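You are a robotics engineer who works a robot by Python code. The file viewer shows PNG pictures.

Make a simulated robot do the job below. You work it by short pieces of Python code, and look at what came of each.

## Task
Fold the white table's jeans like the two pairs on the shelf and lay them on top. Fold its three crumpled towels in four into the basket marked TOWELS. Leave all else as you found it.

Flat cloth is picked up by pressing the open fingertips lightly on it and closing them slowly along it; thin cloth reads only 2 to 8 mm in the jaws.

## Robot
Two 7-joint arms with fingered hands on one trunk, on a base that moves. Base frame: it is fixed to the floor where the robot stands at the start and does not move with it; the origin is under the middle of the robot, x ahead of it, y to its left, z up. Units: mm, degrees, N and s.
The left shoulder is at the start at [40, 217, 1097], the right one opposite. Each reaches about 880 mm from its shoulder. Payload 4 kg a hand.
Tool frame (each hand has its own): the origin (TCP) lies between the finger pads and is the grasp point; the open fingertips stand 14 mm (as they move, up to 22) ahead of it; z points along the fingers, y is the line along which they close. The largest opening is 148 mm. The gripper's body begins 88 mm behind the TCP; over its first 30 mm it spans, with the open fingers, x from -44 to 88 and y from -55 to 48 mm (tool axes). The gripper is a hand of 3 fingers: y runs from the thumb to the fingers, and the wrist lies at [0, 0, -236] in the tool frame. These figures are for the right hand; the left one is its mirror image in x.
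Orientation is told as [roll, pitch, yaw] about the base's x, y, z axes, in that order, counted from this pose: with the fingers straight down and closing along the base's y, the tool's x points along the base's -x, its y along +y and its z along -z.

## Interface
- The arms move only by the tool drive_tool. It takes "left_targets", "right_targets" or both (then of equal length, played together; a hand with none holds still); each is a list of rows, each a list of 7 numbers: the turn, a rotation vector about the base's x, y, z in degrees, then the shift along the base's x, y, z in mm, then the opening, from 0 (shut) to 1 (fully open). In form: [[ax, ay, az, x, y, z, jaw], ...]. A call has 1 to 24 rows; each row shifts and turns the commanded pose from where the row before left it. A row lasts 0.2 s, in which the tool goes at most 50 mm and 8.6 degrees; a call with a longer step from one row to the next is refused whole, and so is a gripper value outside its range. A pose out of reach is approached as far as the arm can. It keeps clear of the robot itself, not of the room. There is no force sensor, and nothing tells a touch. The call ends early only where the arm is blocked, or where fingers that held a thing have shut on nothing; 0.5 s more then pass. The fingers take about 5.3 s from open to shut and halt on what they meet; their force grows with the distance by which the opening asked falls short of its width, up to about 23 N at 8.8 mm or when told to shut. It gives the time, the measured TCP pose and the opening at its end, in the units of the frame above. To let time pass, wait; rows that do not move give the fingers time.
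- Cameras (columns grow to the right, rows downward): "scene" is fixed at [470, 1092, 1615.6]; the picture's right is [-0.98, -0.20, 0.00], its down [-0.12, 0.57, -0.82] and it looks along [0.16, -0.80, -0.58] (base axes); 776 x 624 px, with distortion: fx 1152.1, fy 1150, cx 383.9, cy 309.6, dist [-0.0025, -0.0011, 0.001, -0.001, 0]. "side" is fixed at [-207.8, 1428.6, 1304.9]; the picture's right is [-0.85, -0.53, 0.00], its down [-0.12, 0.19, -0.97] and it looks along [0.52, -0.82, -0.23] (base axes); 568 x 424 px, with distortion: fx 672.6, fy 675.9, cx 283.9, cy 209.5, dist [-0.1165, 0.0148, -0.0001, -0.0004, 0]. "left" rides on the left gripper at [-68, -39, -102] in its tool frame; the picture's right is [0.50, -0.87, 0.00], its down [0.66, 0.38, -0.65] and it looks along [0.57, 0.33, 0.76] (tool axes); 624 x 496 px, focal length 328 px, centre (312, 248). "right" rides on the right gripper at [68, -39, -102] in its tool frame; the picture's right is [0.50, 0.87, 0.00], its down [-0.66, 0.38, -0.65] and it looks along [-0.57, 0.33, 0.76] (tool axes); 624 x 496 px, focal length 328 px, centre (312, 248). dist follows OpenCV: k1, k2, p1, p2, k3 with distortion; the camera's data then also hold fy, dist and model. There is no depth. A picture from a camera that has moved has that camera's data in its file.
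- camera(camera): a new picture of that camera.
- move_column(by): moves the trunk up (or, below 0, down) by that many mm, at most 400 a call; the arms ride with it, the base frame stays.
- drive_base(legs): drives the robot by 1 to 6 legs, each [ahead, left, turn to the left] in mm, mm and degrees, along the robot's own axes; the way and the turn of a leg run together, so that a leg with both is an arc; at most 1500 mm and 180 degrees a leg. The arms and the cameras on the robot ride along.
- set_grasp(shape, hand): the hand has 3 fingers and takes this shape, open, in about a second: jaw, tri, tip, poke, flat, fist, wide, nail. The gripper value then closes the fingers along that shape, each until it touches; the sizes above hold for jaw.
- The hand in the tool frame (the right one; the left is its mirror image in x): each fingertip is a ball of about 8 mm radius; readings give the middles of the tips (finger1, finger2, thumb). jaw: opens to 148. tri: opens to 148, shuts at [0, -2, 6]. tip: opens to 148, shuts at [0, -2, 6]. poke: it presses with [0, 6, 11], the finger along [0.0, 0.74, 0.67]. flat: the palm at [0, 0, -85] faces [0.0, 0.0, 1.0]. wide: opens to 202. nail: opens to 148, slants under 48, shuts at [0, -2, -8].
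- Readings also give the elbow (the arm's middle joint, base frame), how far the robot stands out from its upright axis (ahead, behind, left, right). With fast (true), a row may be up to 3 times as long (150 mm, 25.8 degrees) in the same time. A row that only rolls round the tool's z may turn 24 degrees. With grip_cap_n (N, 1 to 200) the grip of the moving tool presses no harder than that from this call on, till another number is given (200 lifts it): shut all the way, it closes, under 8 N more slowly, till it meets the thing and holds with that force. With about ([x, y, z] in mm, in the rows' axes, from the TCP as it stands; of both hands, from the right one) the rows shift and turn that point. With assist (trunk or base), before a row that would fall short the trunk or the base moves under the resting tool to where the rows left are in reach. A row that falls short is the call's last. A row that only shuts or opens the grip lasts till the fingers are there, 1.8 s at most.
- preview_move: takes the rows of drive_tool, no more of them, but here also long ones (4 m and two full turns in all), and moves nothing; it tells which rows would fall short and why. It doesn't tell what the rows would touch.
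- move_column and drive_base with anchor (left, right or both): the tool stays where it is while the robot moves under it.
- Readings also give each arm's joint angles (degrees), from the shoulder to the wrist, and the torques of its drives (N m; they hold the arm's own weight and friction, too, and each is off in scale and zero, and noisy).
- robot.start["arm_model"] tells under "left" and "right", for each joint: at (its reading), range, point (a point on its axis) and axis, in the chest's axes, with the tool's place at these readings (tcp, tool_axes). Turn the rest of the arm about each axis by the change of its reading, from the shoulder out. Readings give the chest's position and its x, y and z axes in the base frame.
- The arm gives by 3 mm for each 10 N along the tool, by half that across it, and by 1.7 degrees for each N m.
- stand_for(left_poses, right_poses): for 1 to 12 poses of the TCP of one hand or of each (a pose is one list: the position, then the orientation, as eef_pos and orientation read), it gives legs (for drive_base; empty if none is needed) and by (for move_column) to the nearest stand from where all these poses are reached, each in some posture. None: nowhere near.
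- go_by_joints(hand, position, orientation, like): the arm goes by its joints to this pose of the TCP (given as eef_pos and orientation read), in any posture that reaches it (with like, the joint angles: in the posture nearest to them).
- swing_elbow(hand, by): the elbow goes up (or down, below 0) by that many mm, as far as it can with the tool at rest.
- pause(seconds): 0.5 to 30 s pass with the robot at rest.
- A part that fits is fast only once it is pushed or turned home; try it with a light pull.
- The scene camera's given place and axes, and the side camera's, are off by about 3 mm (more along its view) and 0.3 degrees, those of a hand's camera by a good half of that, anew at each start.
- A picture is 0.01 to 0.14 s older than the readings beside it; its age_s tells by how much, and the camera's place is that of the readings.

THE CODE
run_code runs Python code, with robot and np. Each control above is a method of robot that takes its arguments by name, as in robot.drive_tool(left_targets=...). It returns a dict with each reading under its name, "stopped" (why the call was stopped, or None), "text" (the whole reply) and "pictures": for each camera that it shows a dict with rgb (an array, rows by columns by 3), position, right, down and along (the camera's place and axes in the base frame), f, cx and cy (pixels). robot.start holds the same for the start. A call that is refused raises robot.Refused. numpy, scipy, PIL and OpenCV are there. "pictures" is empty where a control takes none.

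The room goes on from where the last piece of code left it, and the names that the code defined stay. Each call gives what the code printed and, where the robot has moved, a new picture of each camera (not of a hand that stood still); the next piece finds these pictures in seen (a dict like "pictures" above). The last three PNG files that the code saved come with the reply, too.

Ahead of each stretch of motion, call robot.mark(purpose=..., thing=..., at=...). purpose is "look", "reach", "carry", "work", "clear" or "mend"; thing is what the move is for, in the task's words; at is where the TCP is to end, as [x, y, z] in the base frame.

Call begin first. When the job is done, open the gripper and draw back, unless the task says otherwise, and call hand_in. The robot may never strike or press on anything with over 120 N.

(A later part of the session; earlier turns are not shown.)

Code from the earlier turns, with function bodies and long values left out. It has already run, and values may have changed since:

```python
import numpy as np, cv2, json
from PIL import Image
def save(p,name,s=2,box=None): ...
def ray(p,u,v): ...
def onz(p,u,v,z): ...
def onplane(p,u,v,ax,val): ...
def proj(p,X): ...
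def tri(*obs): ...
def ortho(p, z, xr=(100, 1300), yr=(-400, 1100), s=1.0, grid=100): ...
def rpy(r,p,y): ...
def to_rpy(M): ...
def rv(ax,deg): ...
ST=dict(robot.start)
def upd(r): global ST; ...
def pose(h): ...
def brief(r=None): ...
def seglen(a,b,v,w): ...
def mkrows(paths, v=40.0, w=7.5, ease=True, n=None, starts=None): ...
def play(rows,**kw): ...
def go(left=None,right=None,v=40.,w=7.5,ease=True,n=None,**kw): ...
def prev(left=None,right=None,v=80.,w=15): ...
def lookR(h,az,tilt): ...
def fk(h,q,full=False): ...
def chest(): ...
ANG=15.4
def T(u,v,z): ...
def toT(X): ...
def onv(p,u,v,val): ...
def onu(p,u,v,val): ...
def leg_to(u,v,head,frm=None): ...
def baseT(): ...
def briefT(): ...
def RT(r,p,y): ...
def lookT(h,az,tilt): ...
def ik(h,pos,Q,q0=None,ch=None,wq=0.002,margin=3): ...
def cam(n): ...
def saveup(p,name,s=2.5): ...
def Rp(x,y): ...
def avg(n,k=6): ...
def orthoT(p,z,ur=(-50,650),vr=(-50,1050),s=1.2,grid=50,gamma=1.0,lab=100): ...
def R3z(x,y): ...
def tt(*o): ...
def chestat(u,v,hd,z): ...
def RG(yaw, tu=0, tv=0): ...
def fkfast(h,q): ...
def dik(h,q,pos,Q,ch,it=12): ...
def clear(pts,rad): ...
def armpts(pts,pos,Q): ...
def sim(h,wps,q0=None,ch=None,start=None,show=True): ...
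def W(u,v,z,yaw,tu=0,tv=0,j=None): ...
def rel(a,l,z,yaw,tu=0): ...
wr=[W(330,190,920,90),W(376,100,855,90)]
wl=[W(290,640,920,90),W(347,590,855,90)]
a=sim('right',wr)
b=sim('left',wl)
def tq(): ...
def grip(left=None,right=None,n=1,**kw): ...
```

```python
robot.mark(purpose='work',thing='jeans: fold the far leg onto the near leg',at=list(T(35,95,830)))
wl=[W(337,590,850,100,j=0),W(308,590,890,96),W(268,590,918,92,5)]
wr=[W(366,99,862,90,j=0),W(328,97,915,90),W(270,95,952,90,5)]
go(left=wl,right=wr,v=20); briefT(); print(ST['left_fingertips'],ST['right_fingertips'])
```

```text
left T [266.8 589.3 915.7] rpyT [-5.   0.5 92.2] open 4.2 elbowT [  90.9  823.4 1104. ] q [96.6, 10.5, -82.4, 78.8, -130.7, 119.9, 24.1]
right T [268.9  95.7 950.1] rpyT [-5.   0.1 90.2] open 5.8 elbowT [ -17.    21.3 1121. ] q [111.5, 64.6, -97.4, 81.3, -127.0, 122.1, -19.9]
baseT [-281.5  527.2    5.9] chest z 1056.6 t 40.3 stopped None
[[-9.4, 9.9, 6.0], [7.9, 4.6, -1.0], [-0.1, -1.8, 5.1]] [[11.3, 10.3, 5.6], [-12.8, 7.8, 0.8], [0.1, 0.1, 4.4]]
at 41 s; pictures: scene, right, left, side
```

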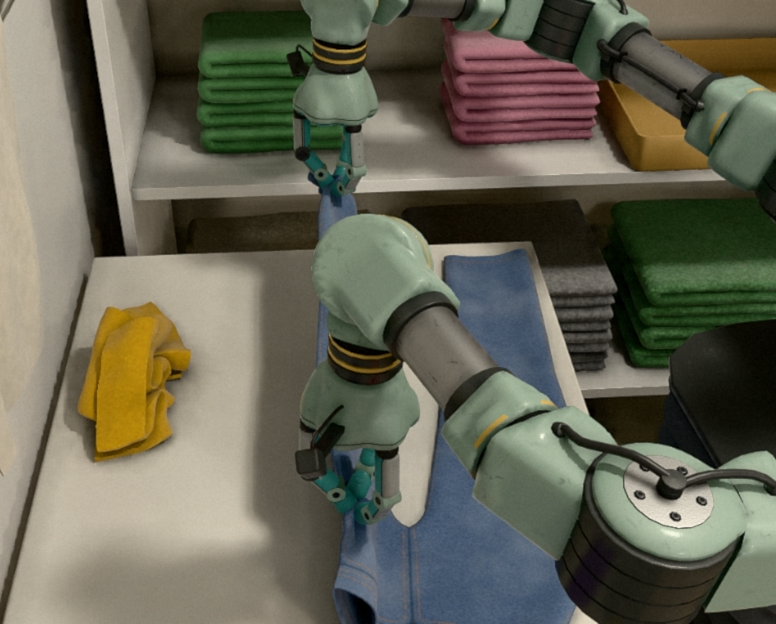

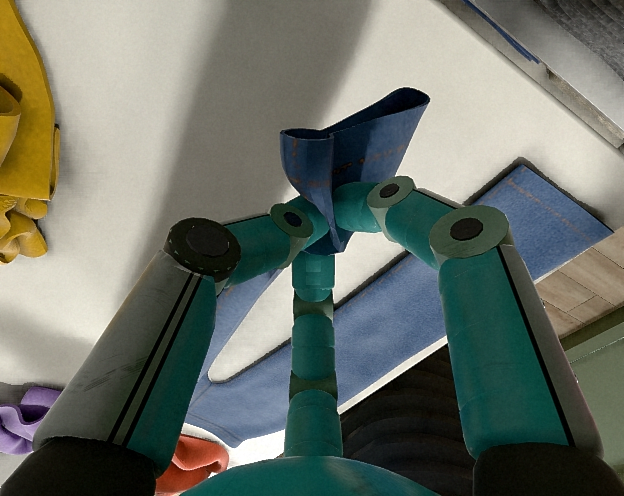

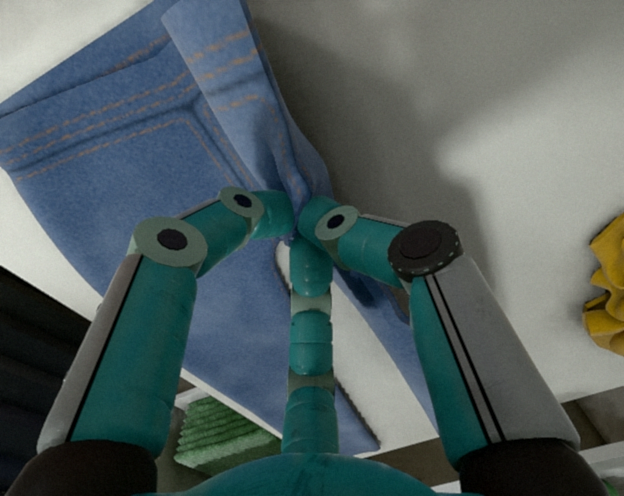

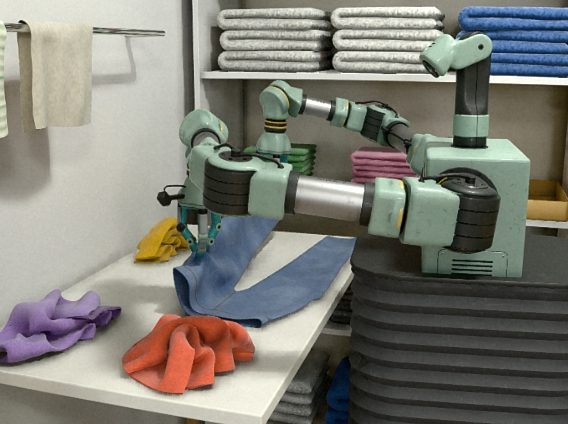

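```python
b=baseT()
r=upd(robot.drive_base(legs=[leg_to(b[0]-118,b[1]+0,ANG+b[2])])); briefT()
Rr=cam('right');Ll=cam('left')
Image.fromarray(orthoT(Rr,808,(-50,300),(0,400),3,grid=25,lab=50)).save('a.png');Image.fromarray(orthoT(Ll,808,(-50,300),(350,750),3,grid=25,lab=50)).save('b.png')
```

```text
left T [149.3 588.7 915.3] rpyT [-4.9  0.5 92.1] open 4.2 elbowT [ -26.5  822.6 1104. ] q [96.7, 10.4, -82.4, 78.7, -130.7, 120.0, 24.0]
right T [150.3  95.1 949.7] rpyT [-4.9  0.1 90.1] open 5.8 elbowT [-136.3   21.  1121. ] q [111.5, 64.5, -97.4, 81.2, -127.0, 122.1, -20.0]
baseT [-400.6  528.2    5.7] chest z 1056.6 t 42.6 stopped None
at 43 s; pictures: scene, right, left, side, a.png, b.png
```

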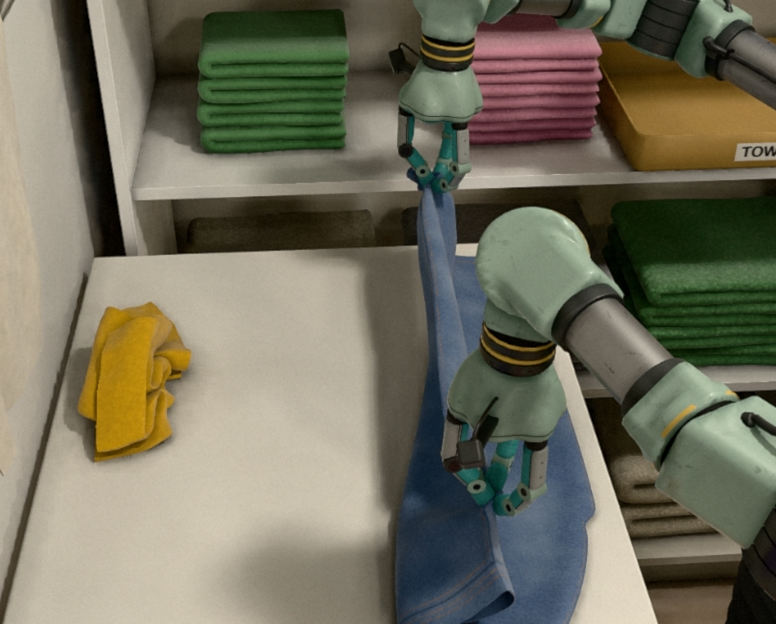

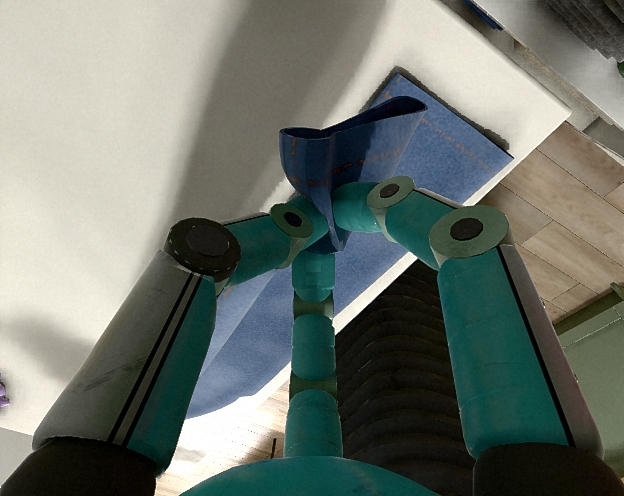

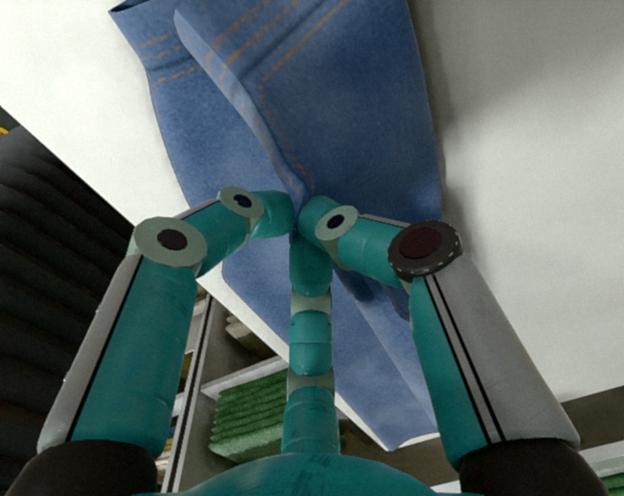

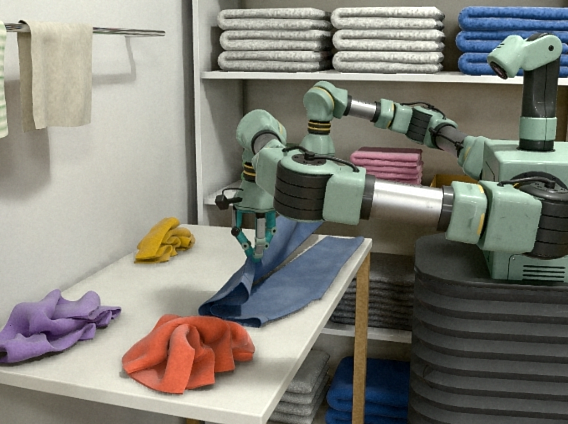

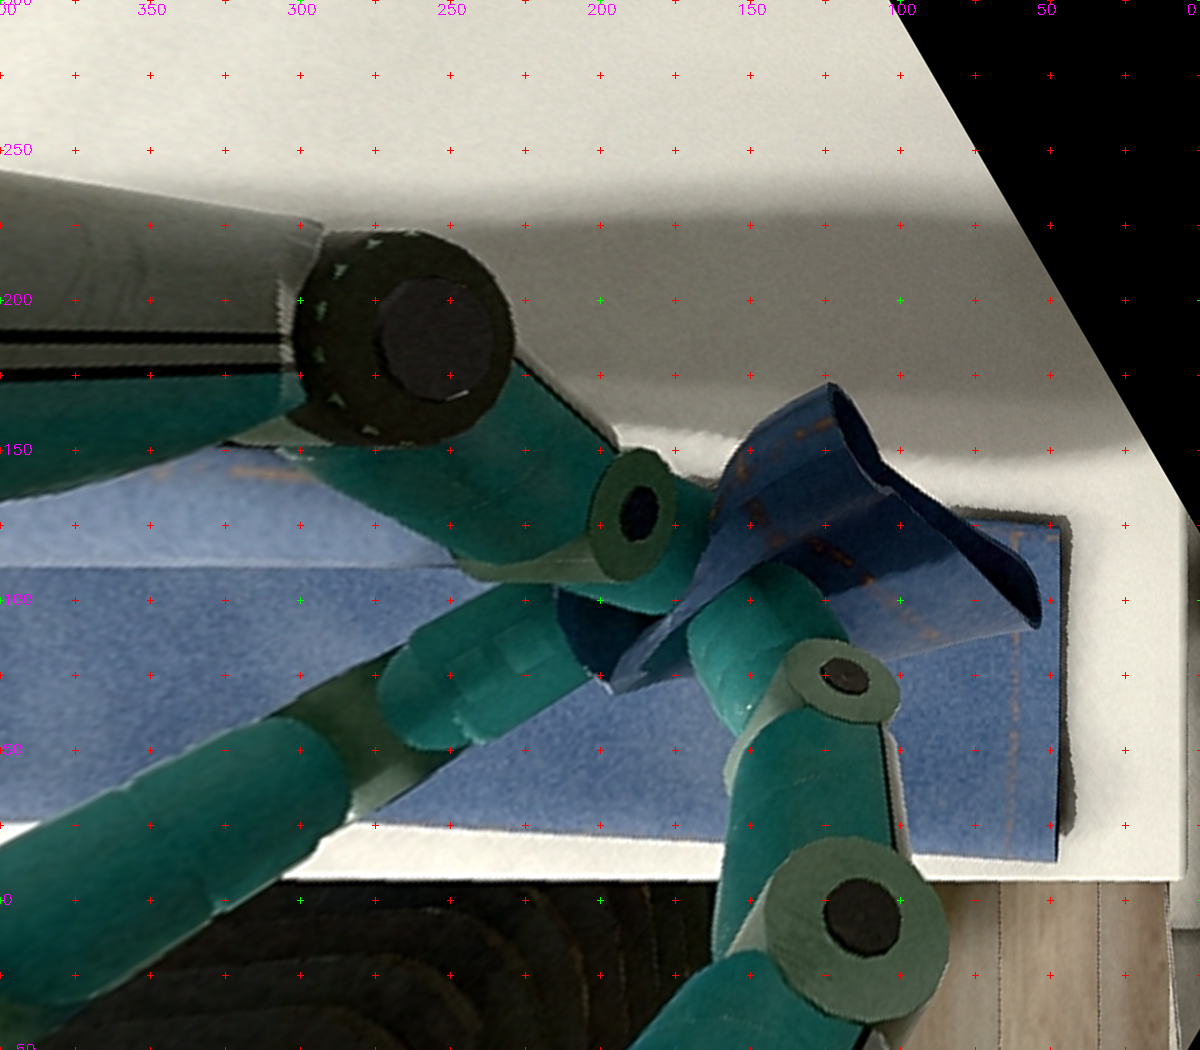

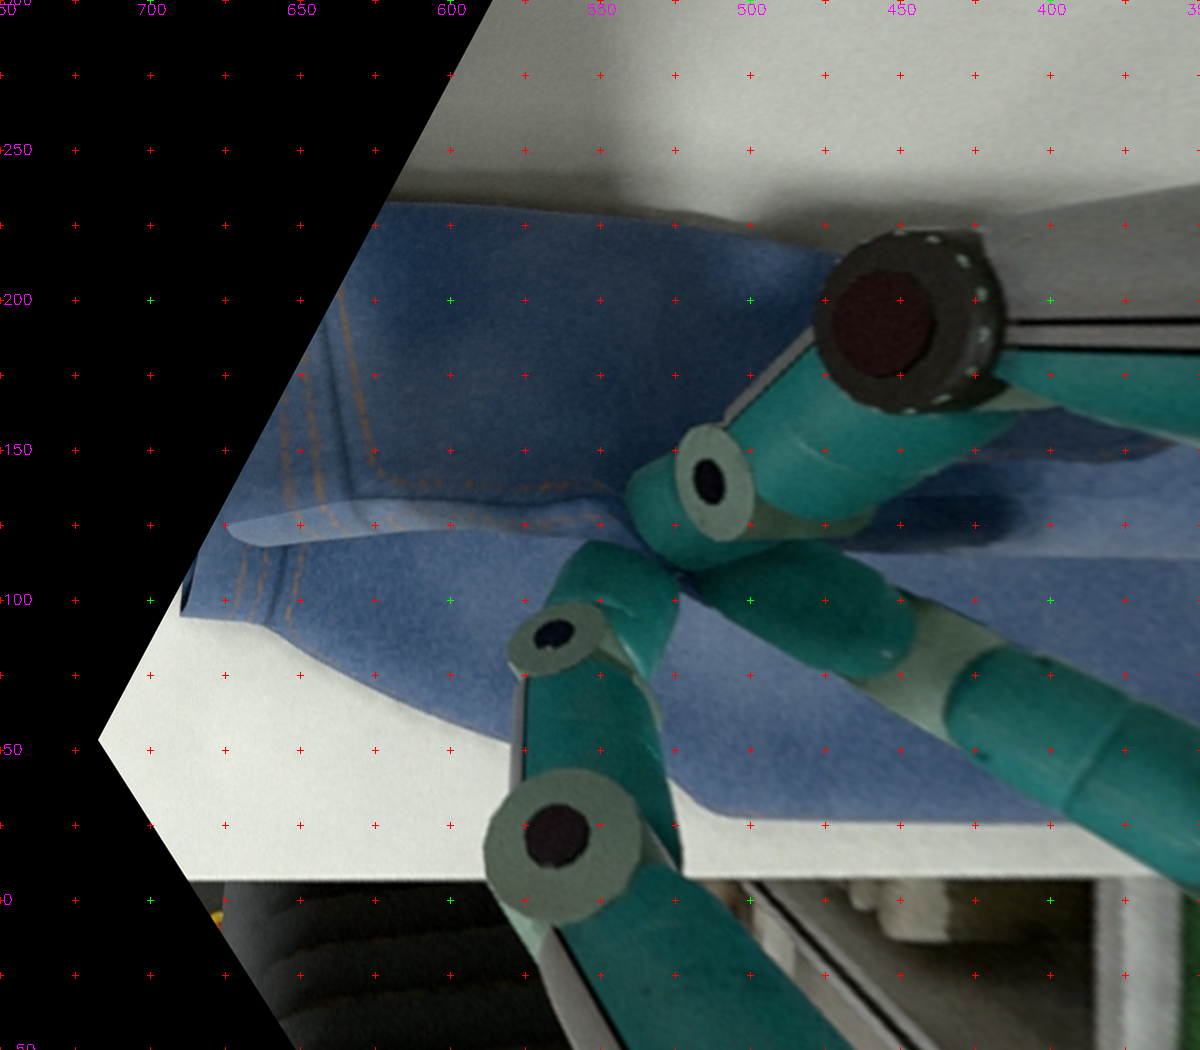

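```python
wl=[W(112,588,897,88,12,j=0),W(76,587,864,85,24),W(58,586,834,82,32)]
wr=[W(108,96,915,90,14,j=0),W(55,97,872,90,28),W(24,98,834,90,38)]
a=sim('right',wr);b=sim('left',wl); prev(left=wl,right=wr)
if a[1]<3 and b[1]<3 and a[2][0]>15:
    go(left=wl,right=wr,v=18); briefT()
    Rr=cam('right');Ll=cam('left');Ss=cam('scene')
    Image.fromarray(orthoT(Ss,815,(-50,300),(0,750),2,grid=25,lab=50)).save('a.png')
```

```text
right [108.  96. 915.] q [ 105.   77.  -92.  102. -127.  109.   -4.] err 0.2 elb [-196.  -21. 1083.] (65, 'up1')
   right [ 55.  97. 872.] q [  98.   93.  -92.  125. -130.   86.   14.] err 0.1 elb [-293.  -48. 1056.] (54, 'tray')
   right [ 24.  98. 834.] q [  93.  103. -101.  135. -142.   67.   29.] err 0.1 elb [-357.  -50. 1047.] (45, 'tray')
   left [112. 588. 897.] q [  94.   15.  -82.   97. -137.  117.   34.] err 0.0 elb [ -30.  848. 1085.] (170, 'table')
   left [ 76. 587. 864.] q [  90.   18.  -86.  117. -150.  116.   48.] err 0.1 elb [ -35.  866. 1063.] (130, 'table')
   left [ 58. 586. 834.] q [  89.   17.  -94.  126. -163.  116.   56.] err 0.0 elb [ -34.  863. 1050.] (92, 'table')
every row is in reach
left fingertips at the last pose, as now bent (base frame): [[434.0, 357.0, 825.0], [437.0, 340.0, 832.0], [445.0, 349.0, 831.0]]
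right fingertips at the last pose, as now bent (base frame): [[536.0, -143.0, 825.0], [529.0, -120.0, 829.0], [541.0, -131.0, 831.0]]
left T [ 58.4 586.3 835. ] rpyT [-31.9  -4.1  83.3] open 3.8 elbowT [ -34.3  862.1 1074. ] q [93.4, 16.8, -98.1, 126.4, -158.7, 110.4, 62.1]
right T [ 25.   97.8 834.7] rpyT [-38.1   0.   90. ] open 5.8 elbowT [-361.4  -46.7 1045. ] q [95.2, 103.8, -102.2, 135.5, -141.2, 66.9, 28.4]
baseT [-400.5  528.1    5.7] chest z 1056.3 t 46.6 stopped None
at 47 s; pictures: scene, right, left, side, a.png
```

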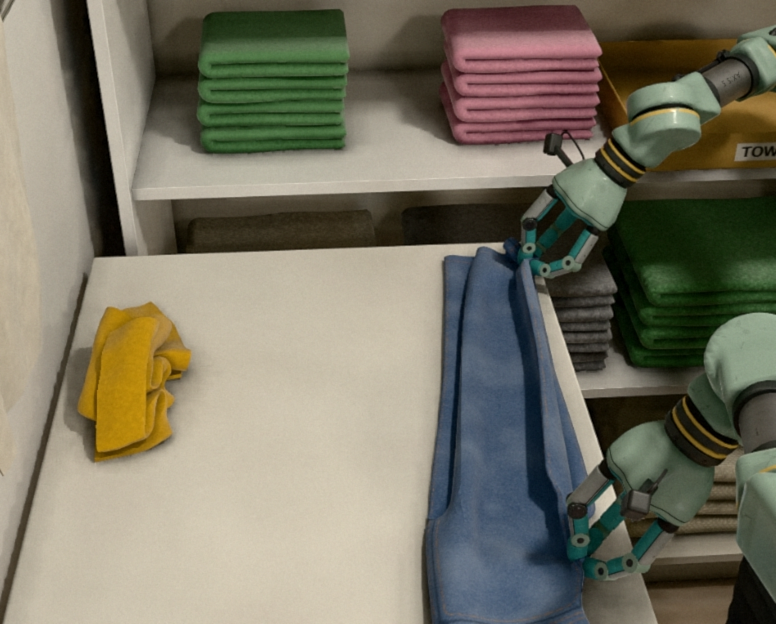

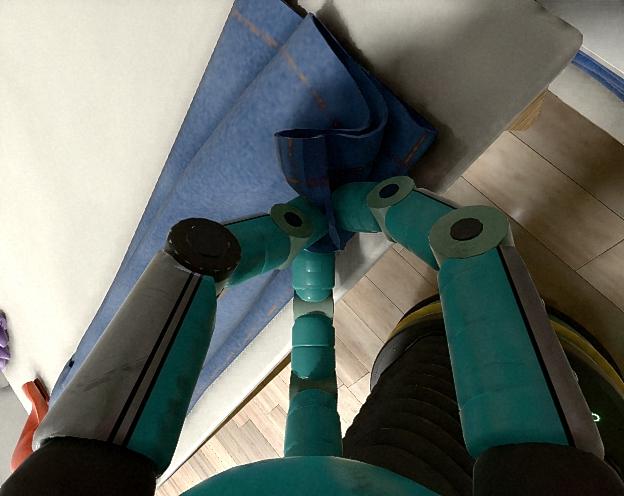

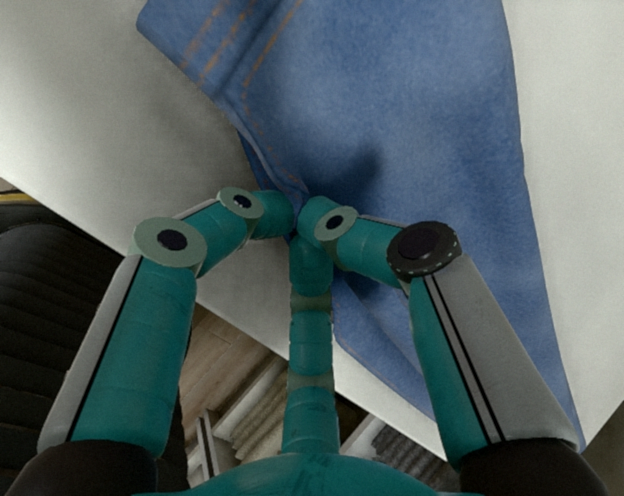

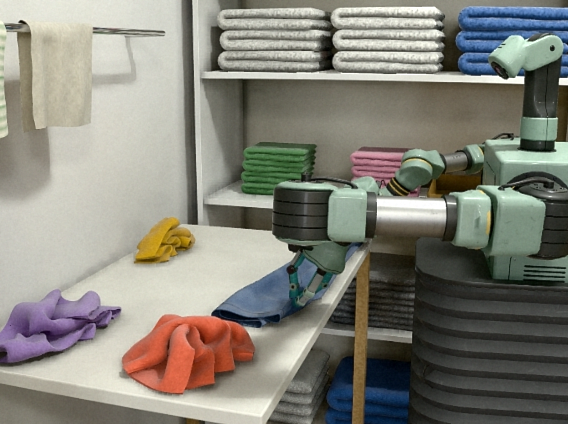

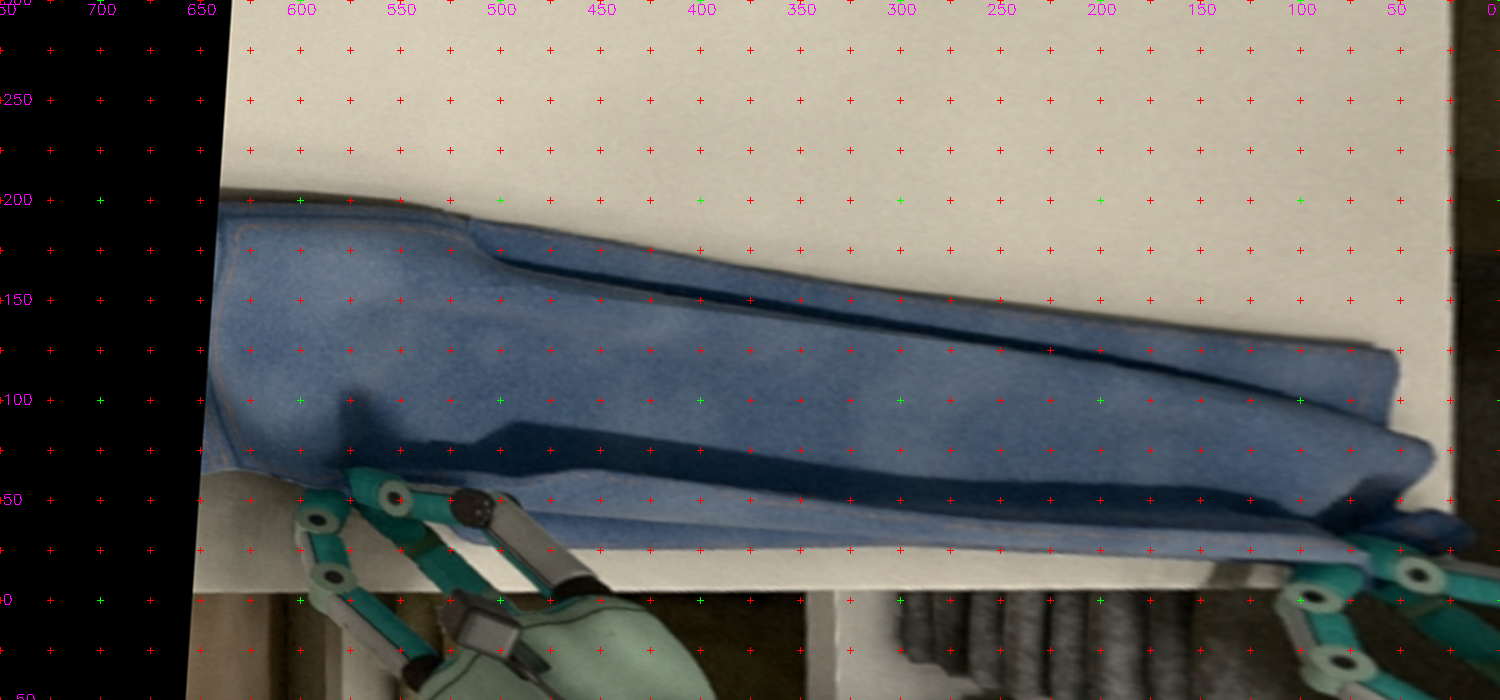

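```python
robot.mark(purpose='mend',thing='jeans: line the top leg up with the lower one',at=list(T(50,100,832)))
wl=[W(95,587,872,84,26,j=0),W(112,588,880,85,24),W(80,588,834,82,32)]
wr=[W(60,100,880,90,30,j=0),W(88,102,885,90,28),W(50,102,832,90,38)]
go(left=wl,right=wr,v=18); briefT()
Rr=cam('right');Ll=cam('left');Ss=cam('scene')
Image.fromarray(orthoT(Ss,812,(-50,300),(0,750),2,grid=25,lab=50)).save('a.png')
Image.fromarray(orthoT(Ll,812,(-50,300),(350,750),3,grid=25,lab=50)).save('b.png')
```

```text
left T [ 79.5 587.7 833.5] rpyT [-31.7  -4.2  83.2] open 3.5 elbowT [ -35.7  864.5 1082. ] q [95.0, 17.2, -99.8, 122.3, -155.1, 104.6, 61.8]
right T [ 50.1 101.6 832.6] rpyT [-37.9   0.1  89.9] open 5.8 elbowT [-331.6  -47.7 1051. ] q [90.9, 99.0, -98.5, 132.2, -141.3, 66.4, 30.7]
baseT [-400.5  528.2    5.7] chest z 1054.7 t 49.1 stopped None
at 49 s; pictures: scene, right, left, side, a.png, b.png
```

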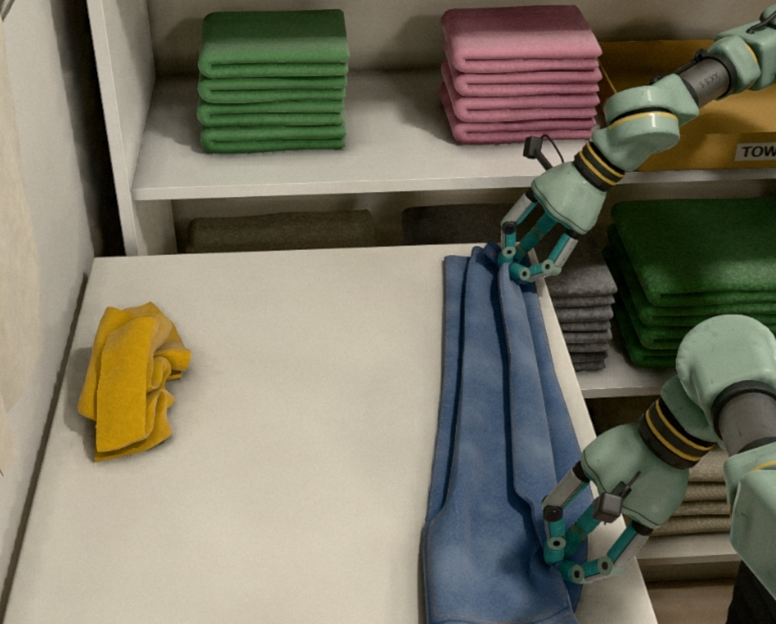

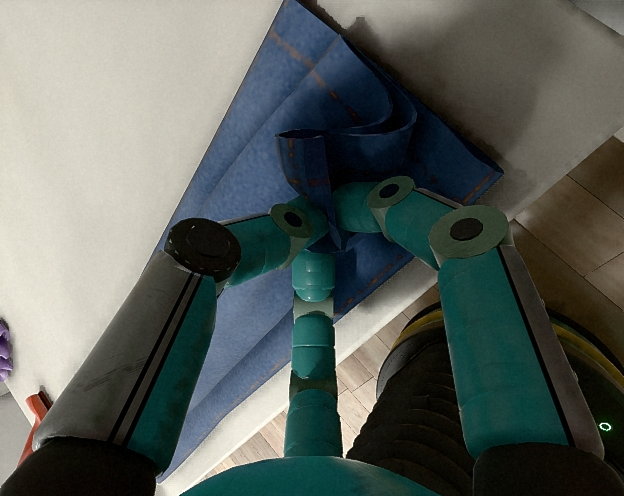

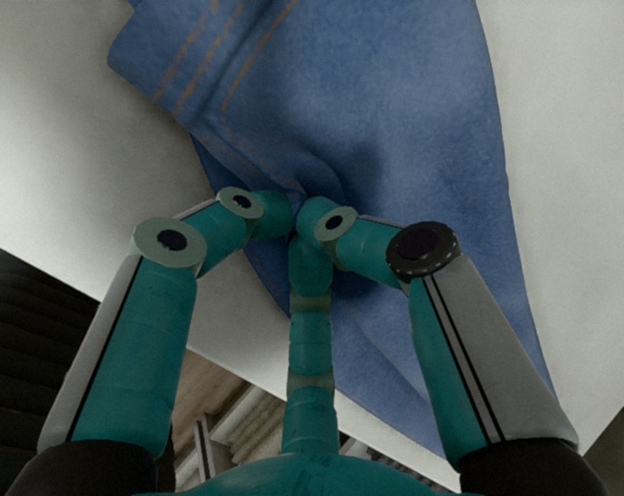

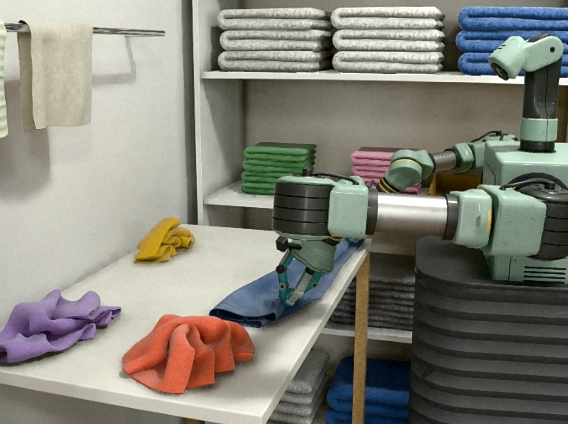

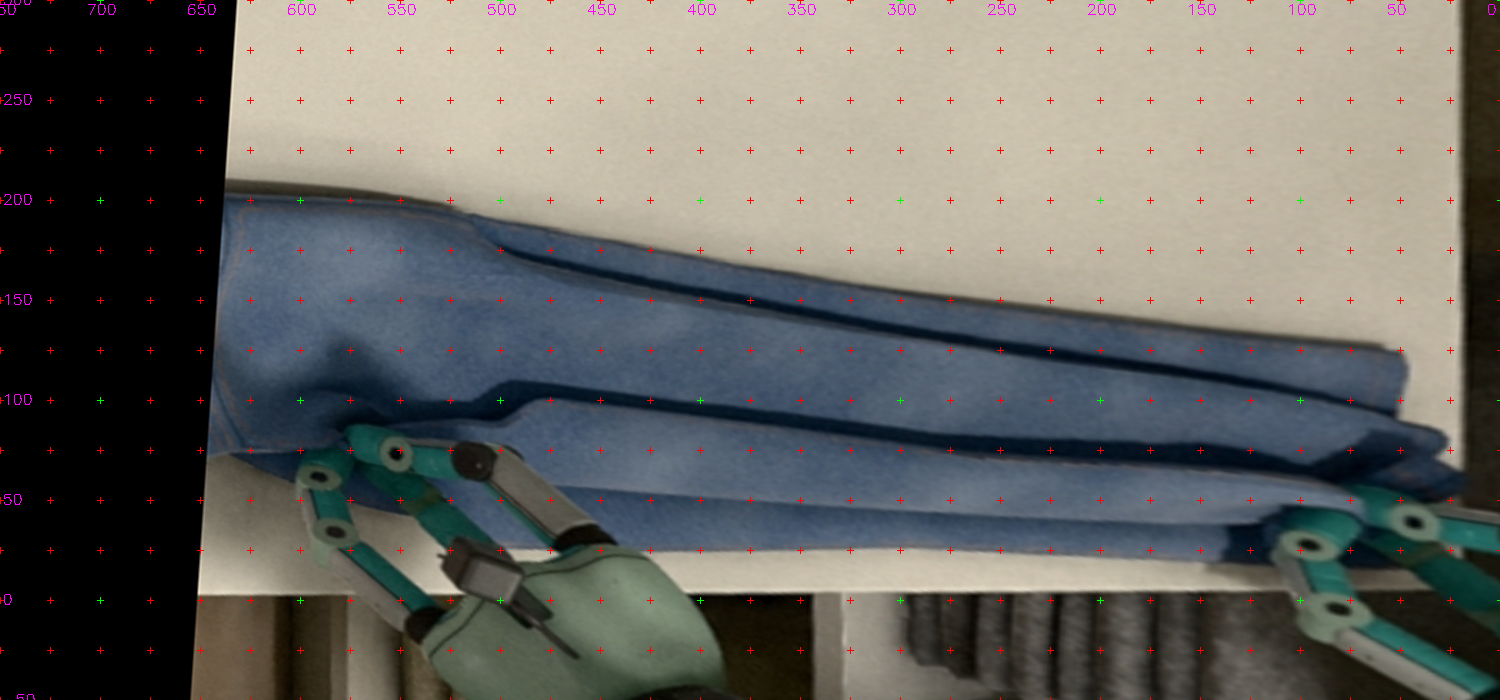

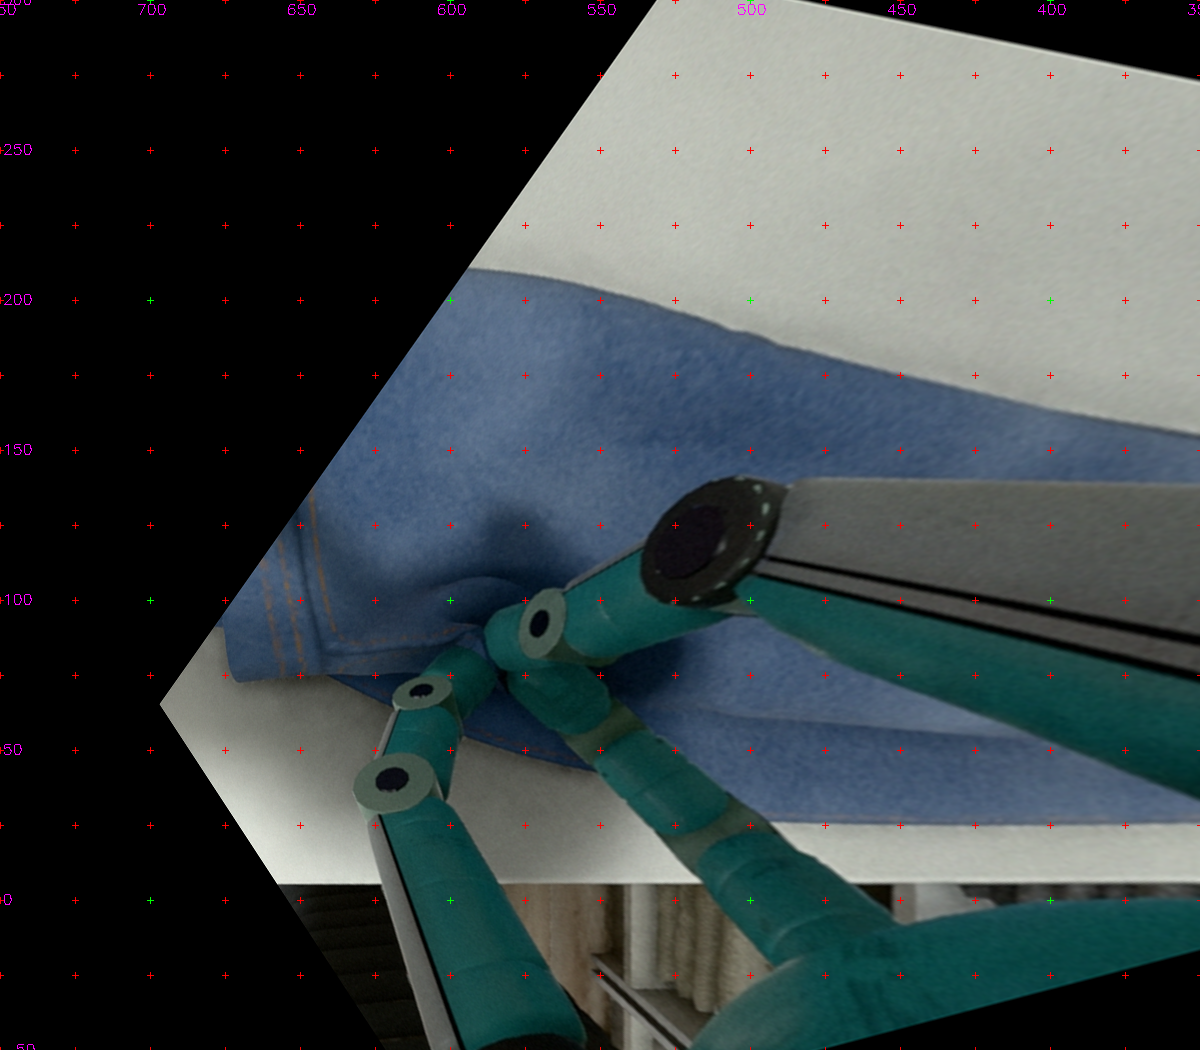

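```python
wl=[W(100,586,885,84,28,j=0),W(150,584,928,86,22),W(185,584,942,88,20)]
wr=[W(70,110,900,90,34,j=0),W(115,118,940,90,30),W(150,122,960,90,28)]
a=sim('right',wr);b=sim('left',wl)
if a[1]<3 and b[1]<3 and a[2][0]>15:
    go(left=wl,right=wr,v=22); briefT()
    Ss=cam('scene');Dd=cam('side'); save(Ss,'a.png',2,(300,100,700,624)); save(Dd,'b.png',5,(170,150,400,350))
```

```text
right [ 70. 110. 900.] q [  96.   92.  -87.  127. -132.   85.   18.] err 0.0 elb [-290.  -47. 1057.] (49, 'tray')
   right [115. 118. 940.] q [ 100.   82.  -84.  115. -130.   97.   10.] err 0.0 elb [-227.  -32. 1072.] (59, 'tray')
   right [150. 122. 960.] q [ 103.   75.  -84.  106. -130.  101.    5.] err 0.0 elb [-188.  -16. 1084.] (68, 'pink')
   left [100. 586. 885.] q [  99.   18.  -94.  114. -143.  104.   54.] err 0.0 elb [ -40.  863. 1111.] (120, 'table')
   left [150. 584. 928.] q [ 102.   15.  -91.   95. -131.  103.   39.] err 0.0 elb [ -39.  844. 1134.] (163, 'table')
   left [185. 584. 942.] q [ 103.   11.  -90.   83. -128.  103.   32.] err 0.0 elb [ -35.  825. 1139.] (203, 'table')
left T [185.3 584.1 942.1] rpyT [-20.1  -1.1  87.6] open 3.5 elbowT [ -35.1  829.1 1142. ] q [103.5, 11.6, -90.4, 84.3, -128.4, 103.6, 32.4]
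right T [150.1 121.9 960.2] rpyT [-28.2  -0.1  90.1] open 5.8 elbowT [-194.2  -16.  1089. ] q [105.1, 76.3, -86.5, 107.0, -129.1, 100.3, 5.3]
baseT [-400.5  528.1    5.7] chest z 1056.6 t 51.7 stopped None
at 52 s; pictures: scene, right, left, side, a.png, b.png
```

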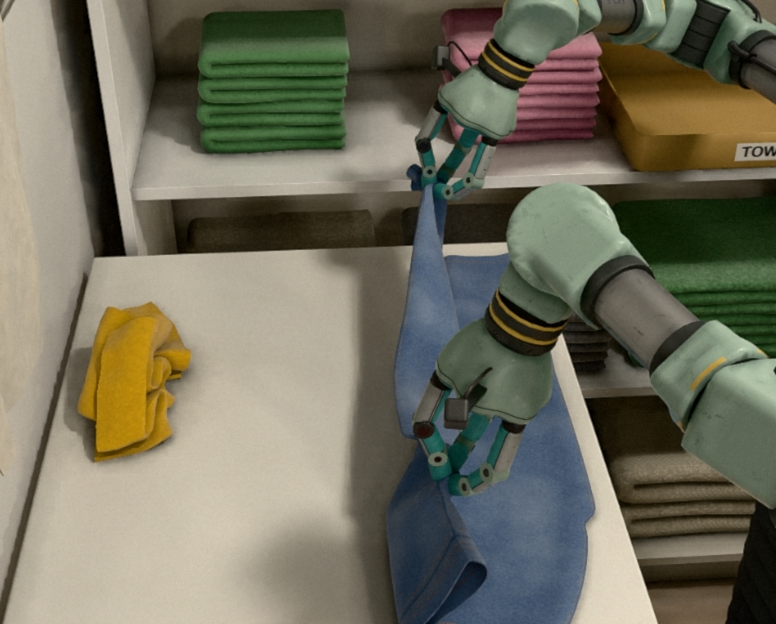

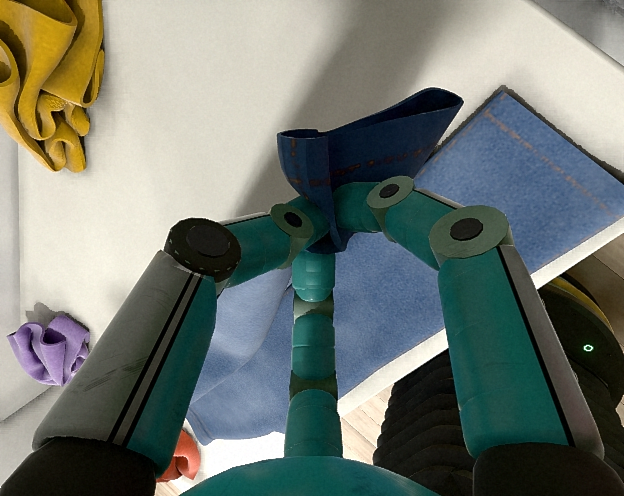

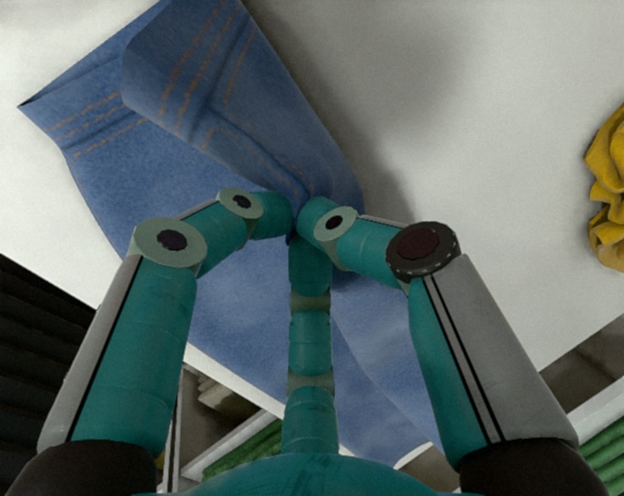

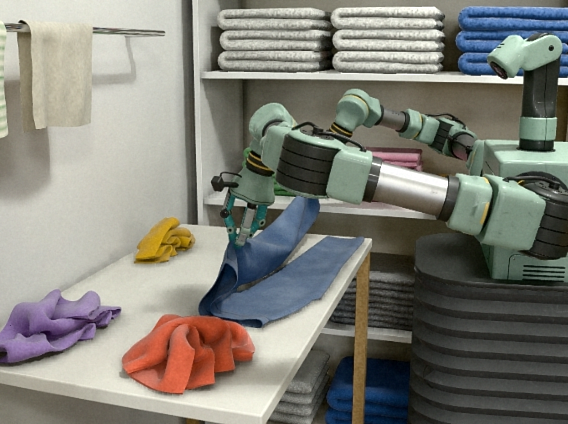

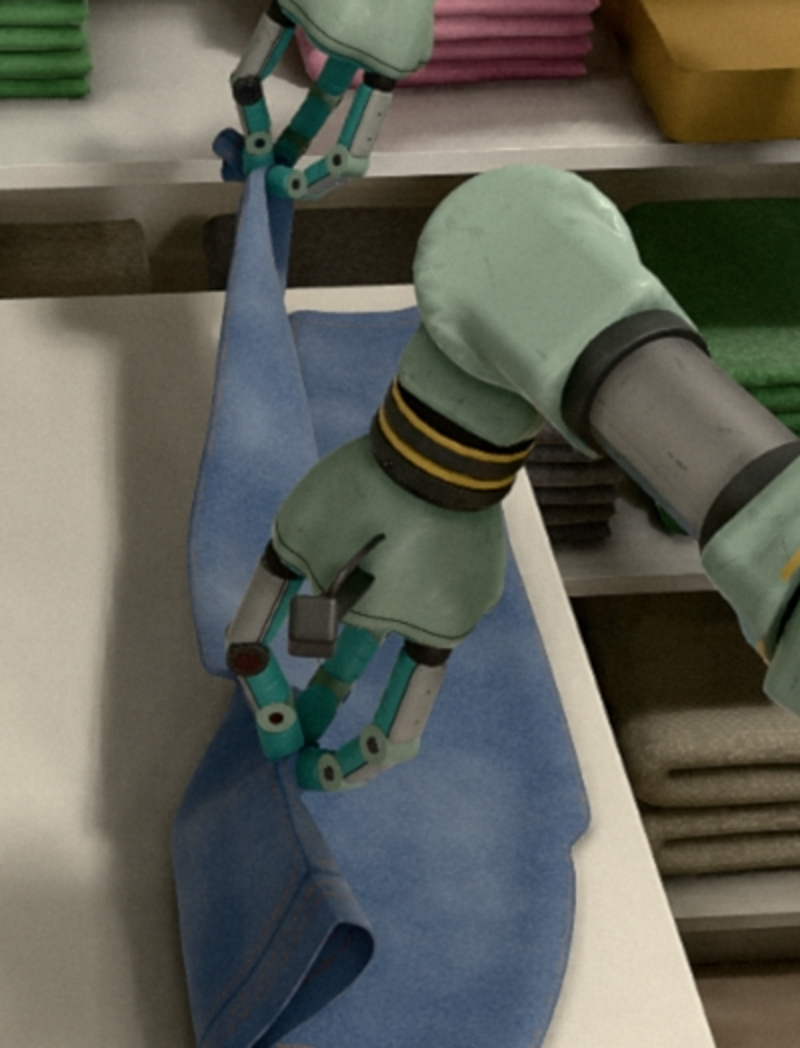

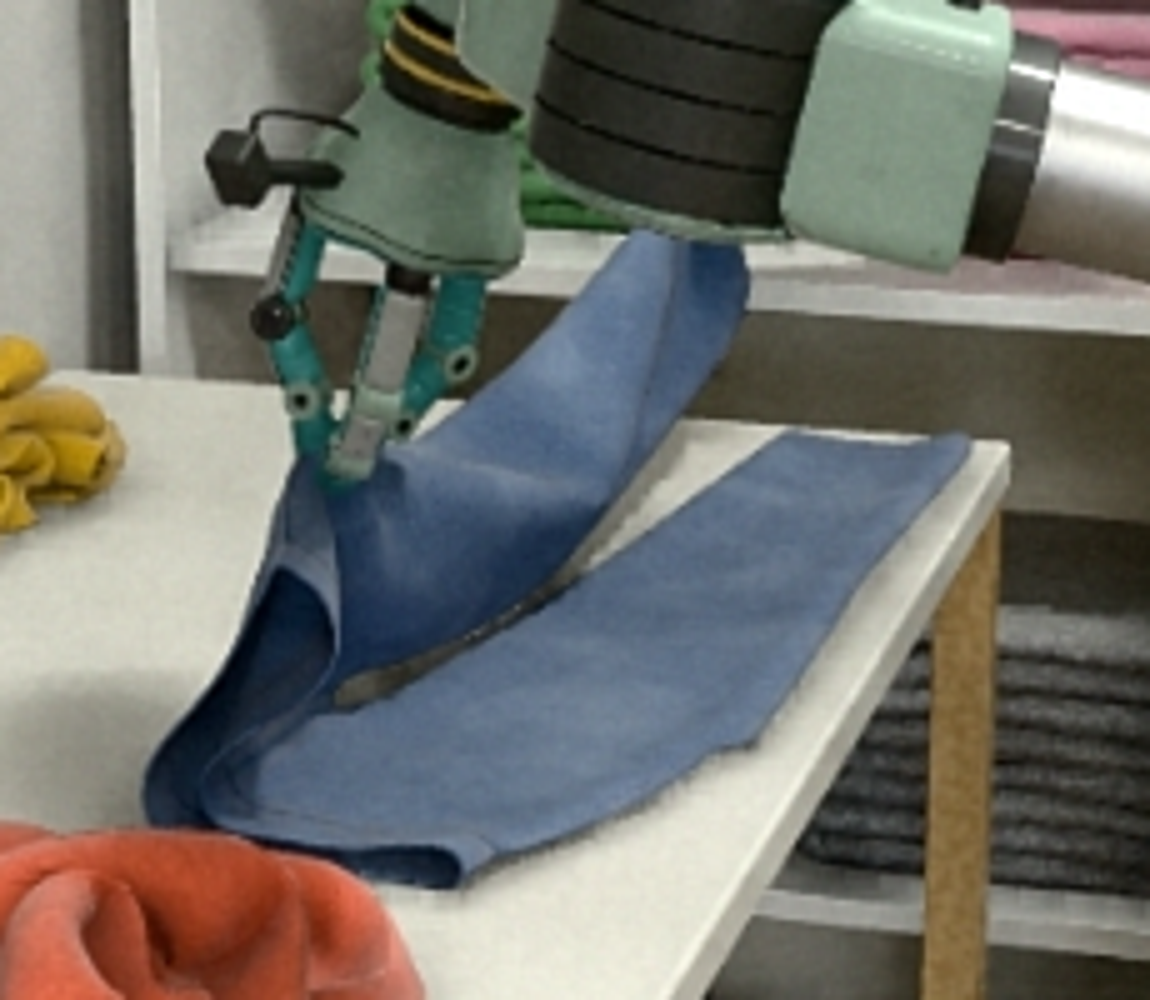

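```python
robot.mark(purpose='work',thing='jeans: lay the top leg on the lower one',at=list(T(50,106,832)))
wl=[W(140,586,905,86,28,j=0),W(105,587,866,84,36),W(86,587,840,82,40)]
wr=[W(125,112,925,90,40,j=0),W(90,108,875,90,52),W(64,106,842,90,58)]
a=sim('right',wr);b=sim('left',wl);prev(left=wl,right=wr)
if a[1]<3 and b[1]<3 and a[2][0]>15:
    go(left=wl,right=wr,v=18); briefT()
    Ss=cam('scene'); Image.fromarray(orthoT(Ss,812,(-50,300),(0,750),2,grid=25,lab=50)).save('a.png')
```

```text
right [125. 112. 925.] q [  97.   87.  -87.  121. -134.   80.   20.] err 0.1 elb [-256.  -41. 1063.] (61, 'tray')
   right [ 90. 108. 875.] q [  89.   98.  -97.  133. -154.   57.   45.] err 0.1 elb [-324.  -50. 1053.] (51, 'tray')
   right [ 64. 106. 842.] q [ 137.  114. -143.  136. -163.   60.   31.] err 0.2 elb [-379.  -30.  944.] (-53, 'tray')
   left [140. 586. 905.] q [ 100.   17.  -93.  105. -140.  101.   49.] err 0.1 elb [ -38.  857. 1120.] (167, 'table')
   left [105. 587. 866.] q [  98.   17.  -99.  119. -155.  103.   62.] err 0.1 elb [ -38.  863. 1102.] (119, 'table')
   left [ 86. 587. 840.] q [  98.   16. -107.  125. -163.  103.   71.] err 0.0 elb [ -34.  852. 1102.] (88, 'table')
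every row is in reach
left fingertips at the last pose, as now bent (base frame): [[462.0, 366.0, 829.0], [464.0, 348.0, 837.0], [472.0, 358.0, 837.0]]
right fingertips at the last pose, as now bent (base frame): [[575.0, -123.0, 830.0], [566.0, -101.0, 834.0], [577.0, -111.0, 839.0]]
at 52 s; pictures: scene, side
```

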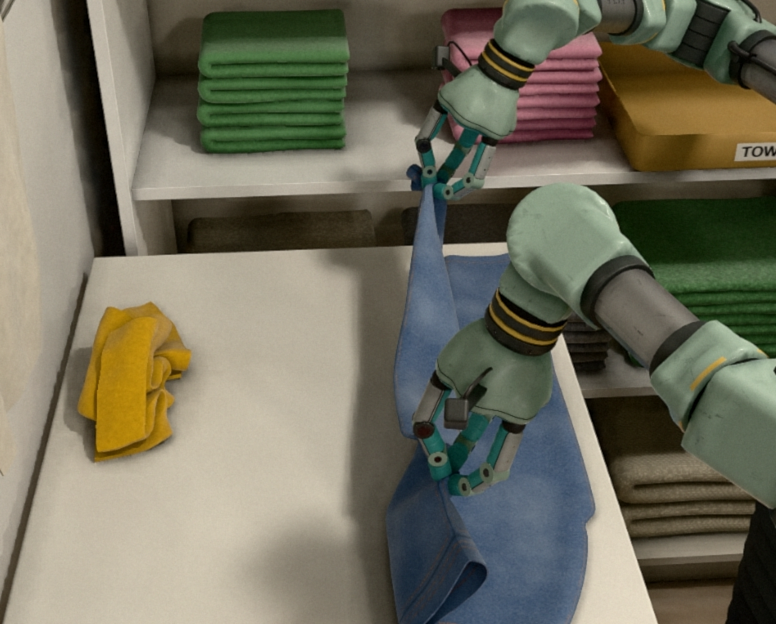

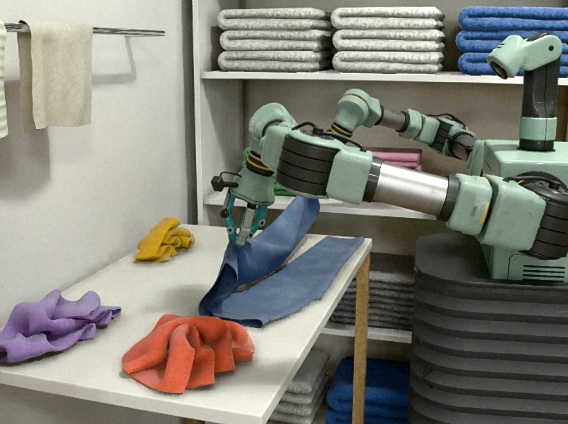

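```python
wl=[W(140,586,905,86,28,j=0),W(105,587,866,84,36),W(84,587,838,82,38)]
wr=[W(125,112,925,90,38,j=0),W(90,108,875,90,46),W(62,106,840,90,47)]
a=sim('right',wr);b=sim('left',wl)
if a[1]<3 and b[1]<3 and a[2][0]>15:
    go(left=wl,right=wr,v=18); briefT()
    Ss=cam('scene'); Image.fromarray(orthoT(Ss,812,(-50,300),(0,750),2,grid=25,lab=50)).save('a.png')
```

```text
right [125. 112. 925.] q [  97.   86.  -87.  120. -133.   83.   18.] err 0.1 elb [-250.  -39. 1064.] (62, 'tray')
   right [ 90. 108. 875.] q [  90.   96.  -94.  130. -145.   64.   35.] err 0.0 elb [-310.  -49. 1054.] (52, 'tray')
   right [ 62. 106. 840.] q [  87.  100. -100.  134. -154.   57.   44.] err 0.0 elb [-336.  -50. 1052.] (50, 'tray')
   left [140. 586. 905.] q [ 100.   17.  -93.  105. -140.  101.   49.] err 0.1 elb [ -38.  857. 1120.] (167, 'table')
   left [105. 587. 866.] q [  98.   17.  -99.  119. -155.  103.   62.] err 0.1 elb [ -38.  863. 1102.] (119, 'table')
   left [ 84. 587. 838.] q [  96.   16. -104.  125. -162.  105.   67.] err 0.0 elb [ -34.  857. 1089.] (89, 'table')
left T [ 84.1 586.8 837.8] rpyT [-37.4  -4.3  83.9] open 2.9 elbowT [ -35.5  854.1 1111. ] q [100.2, 15.4, -107.6, 125.0, -158.2, 99.8, 72.5]
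right T [ 62.  106.4 840.3] rpyT [-46.7   0.1  89.9] open 5.8 elbowT [-339.8  -47.5 1054. ] q [86.7, 100.2, -99.4, 134.7, -153.2, 57.4, 43.4]
baseT [-400.5  528.1    5.7] chest z 1055.8 t 54.9 stopped None
at 55 s; pictures: scene, right, left, side, a.png
```

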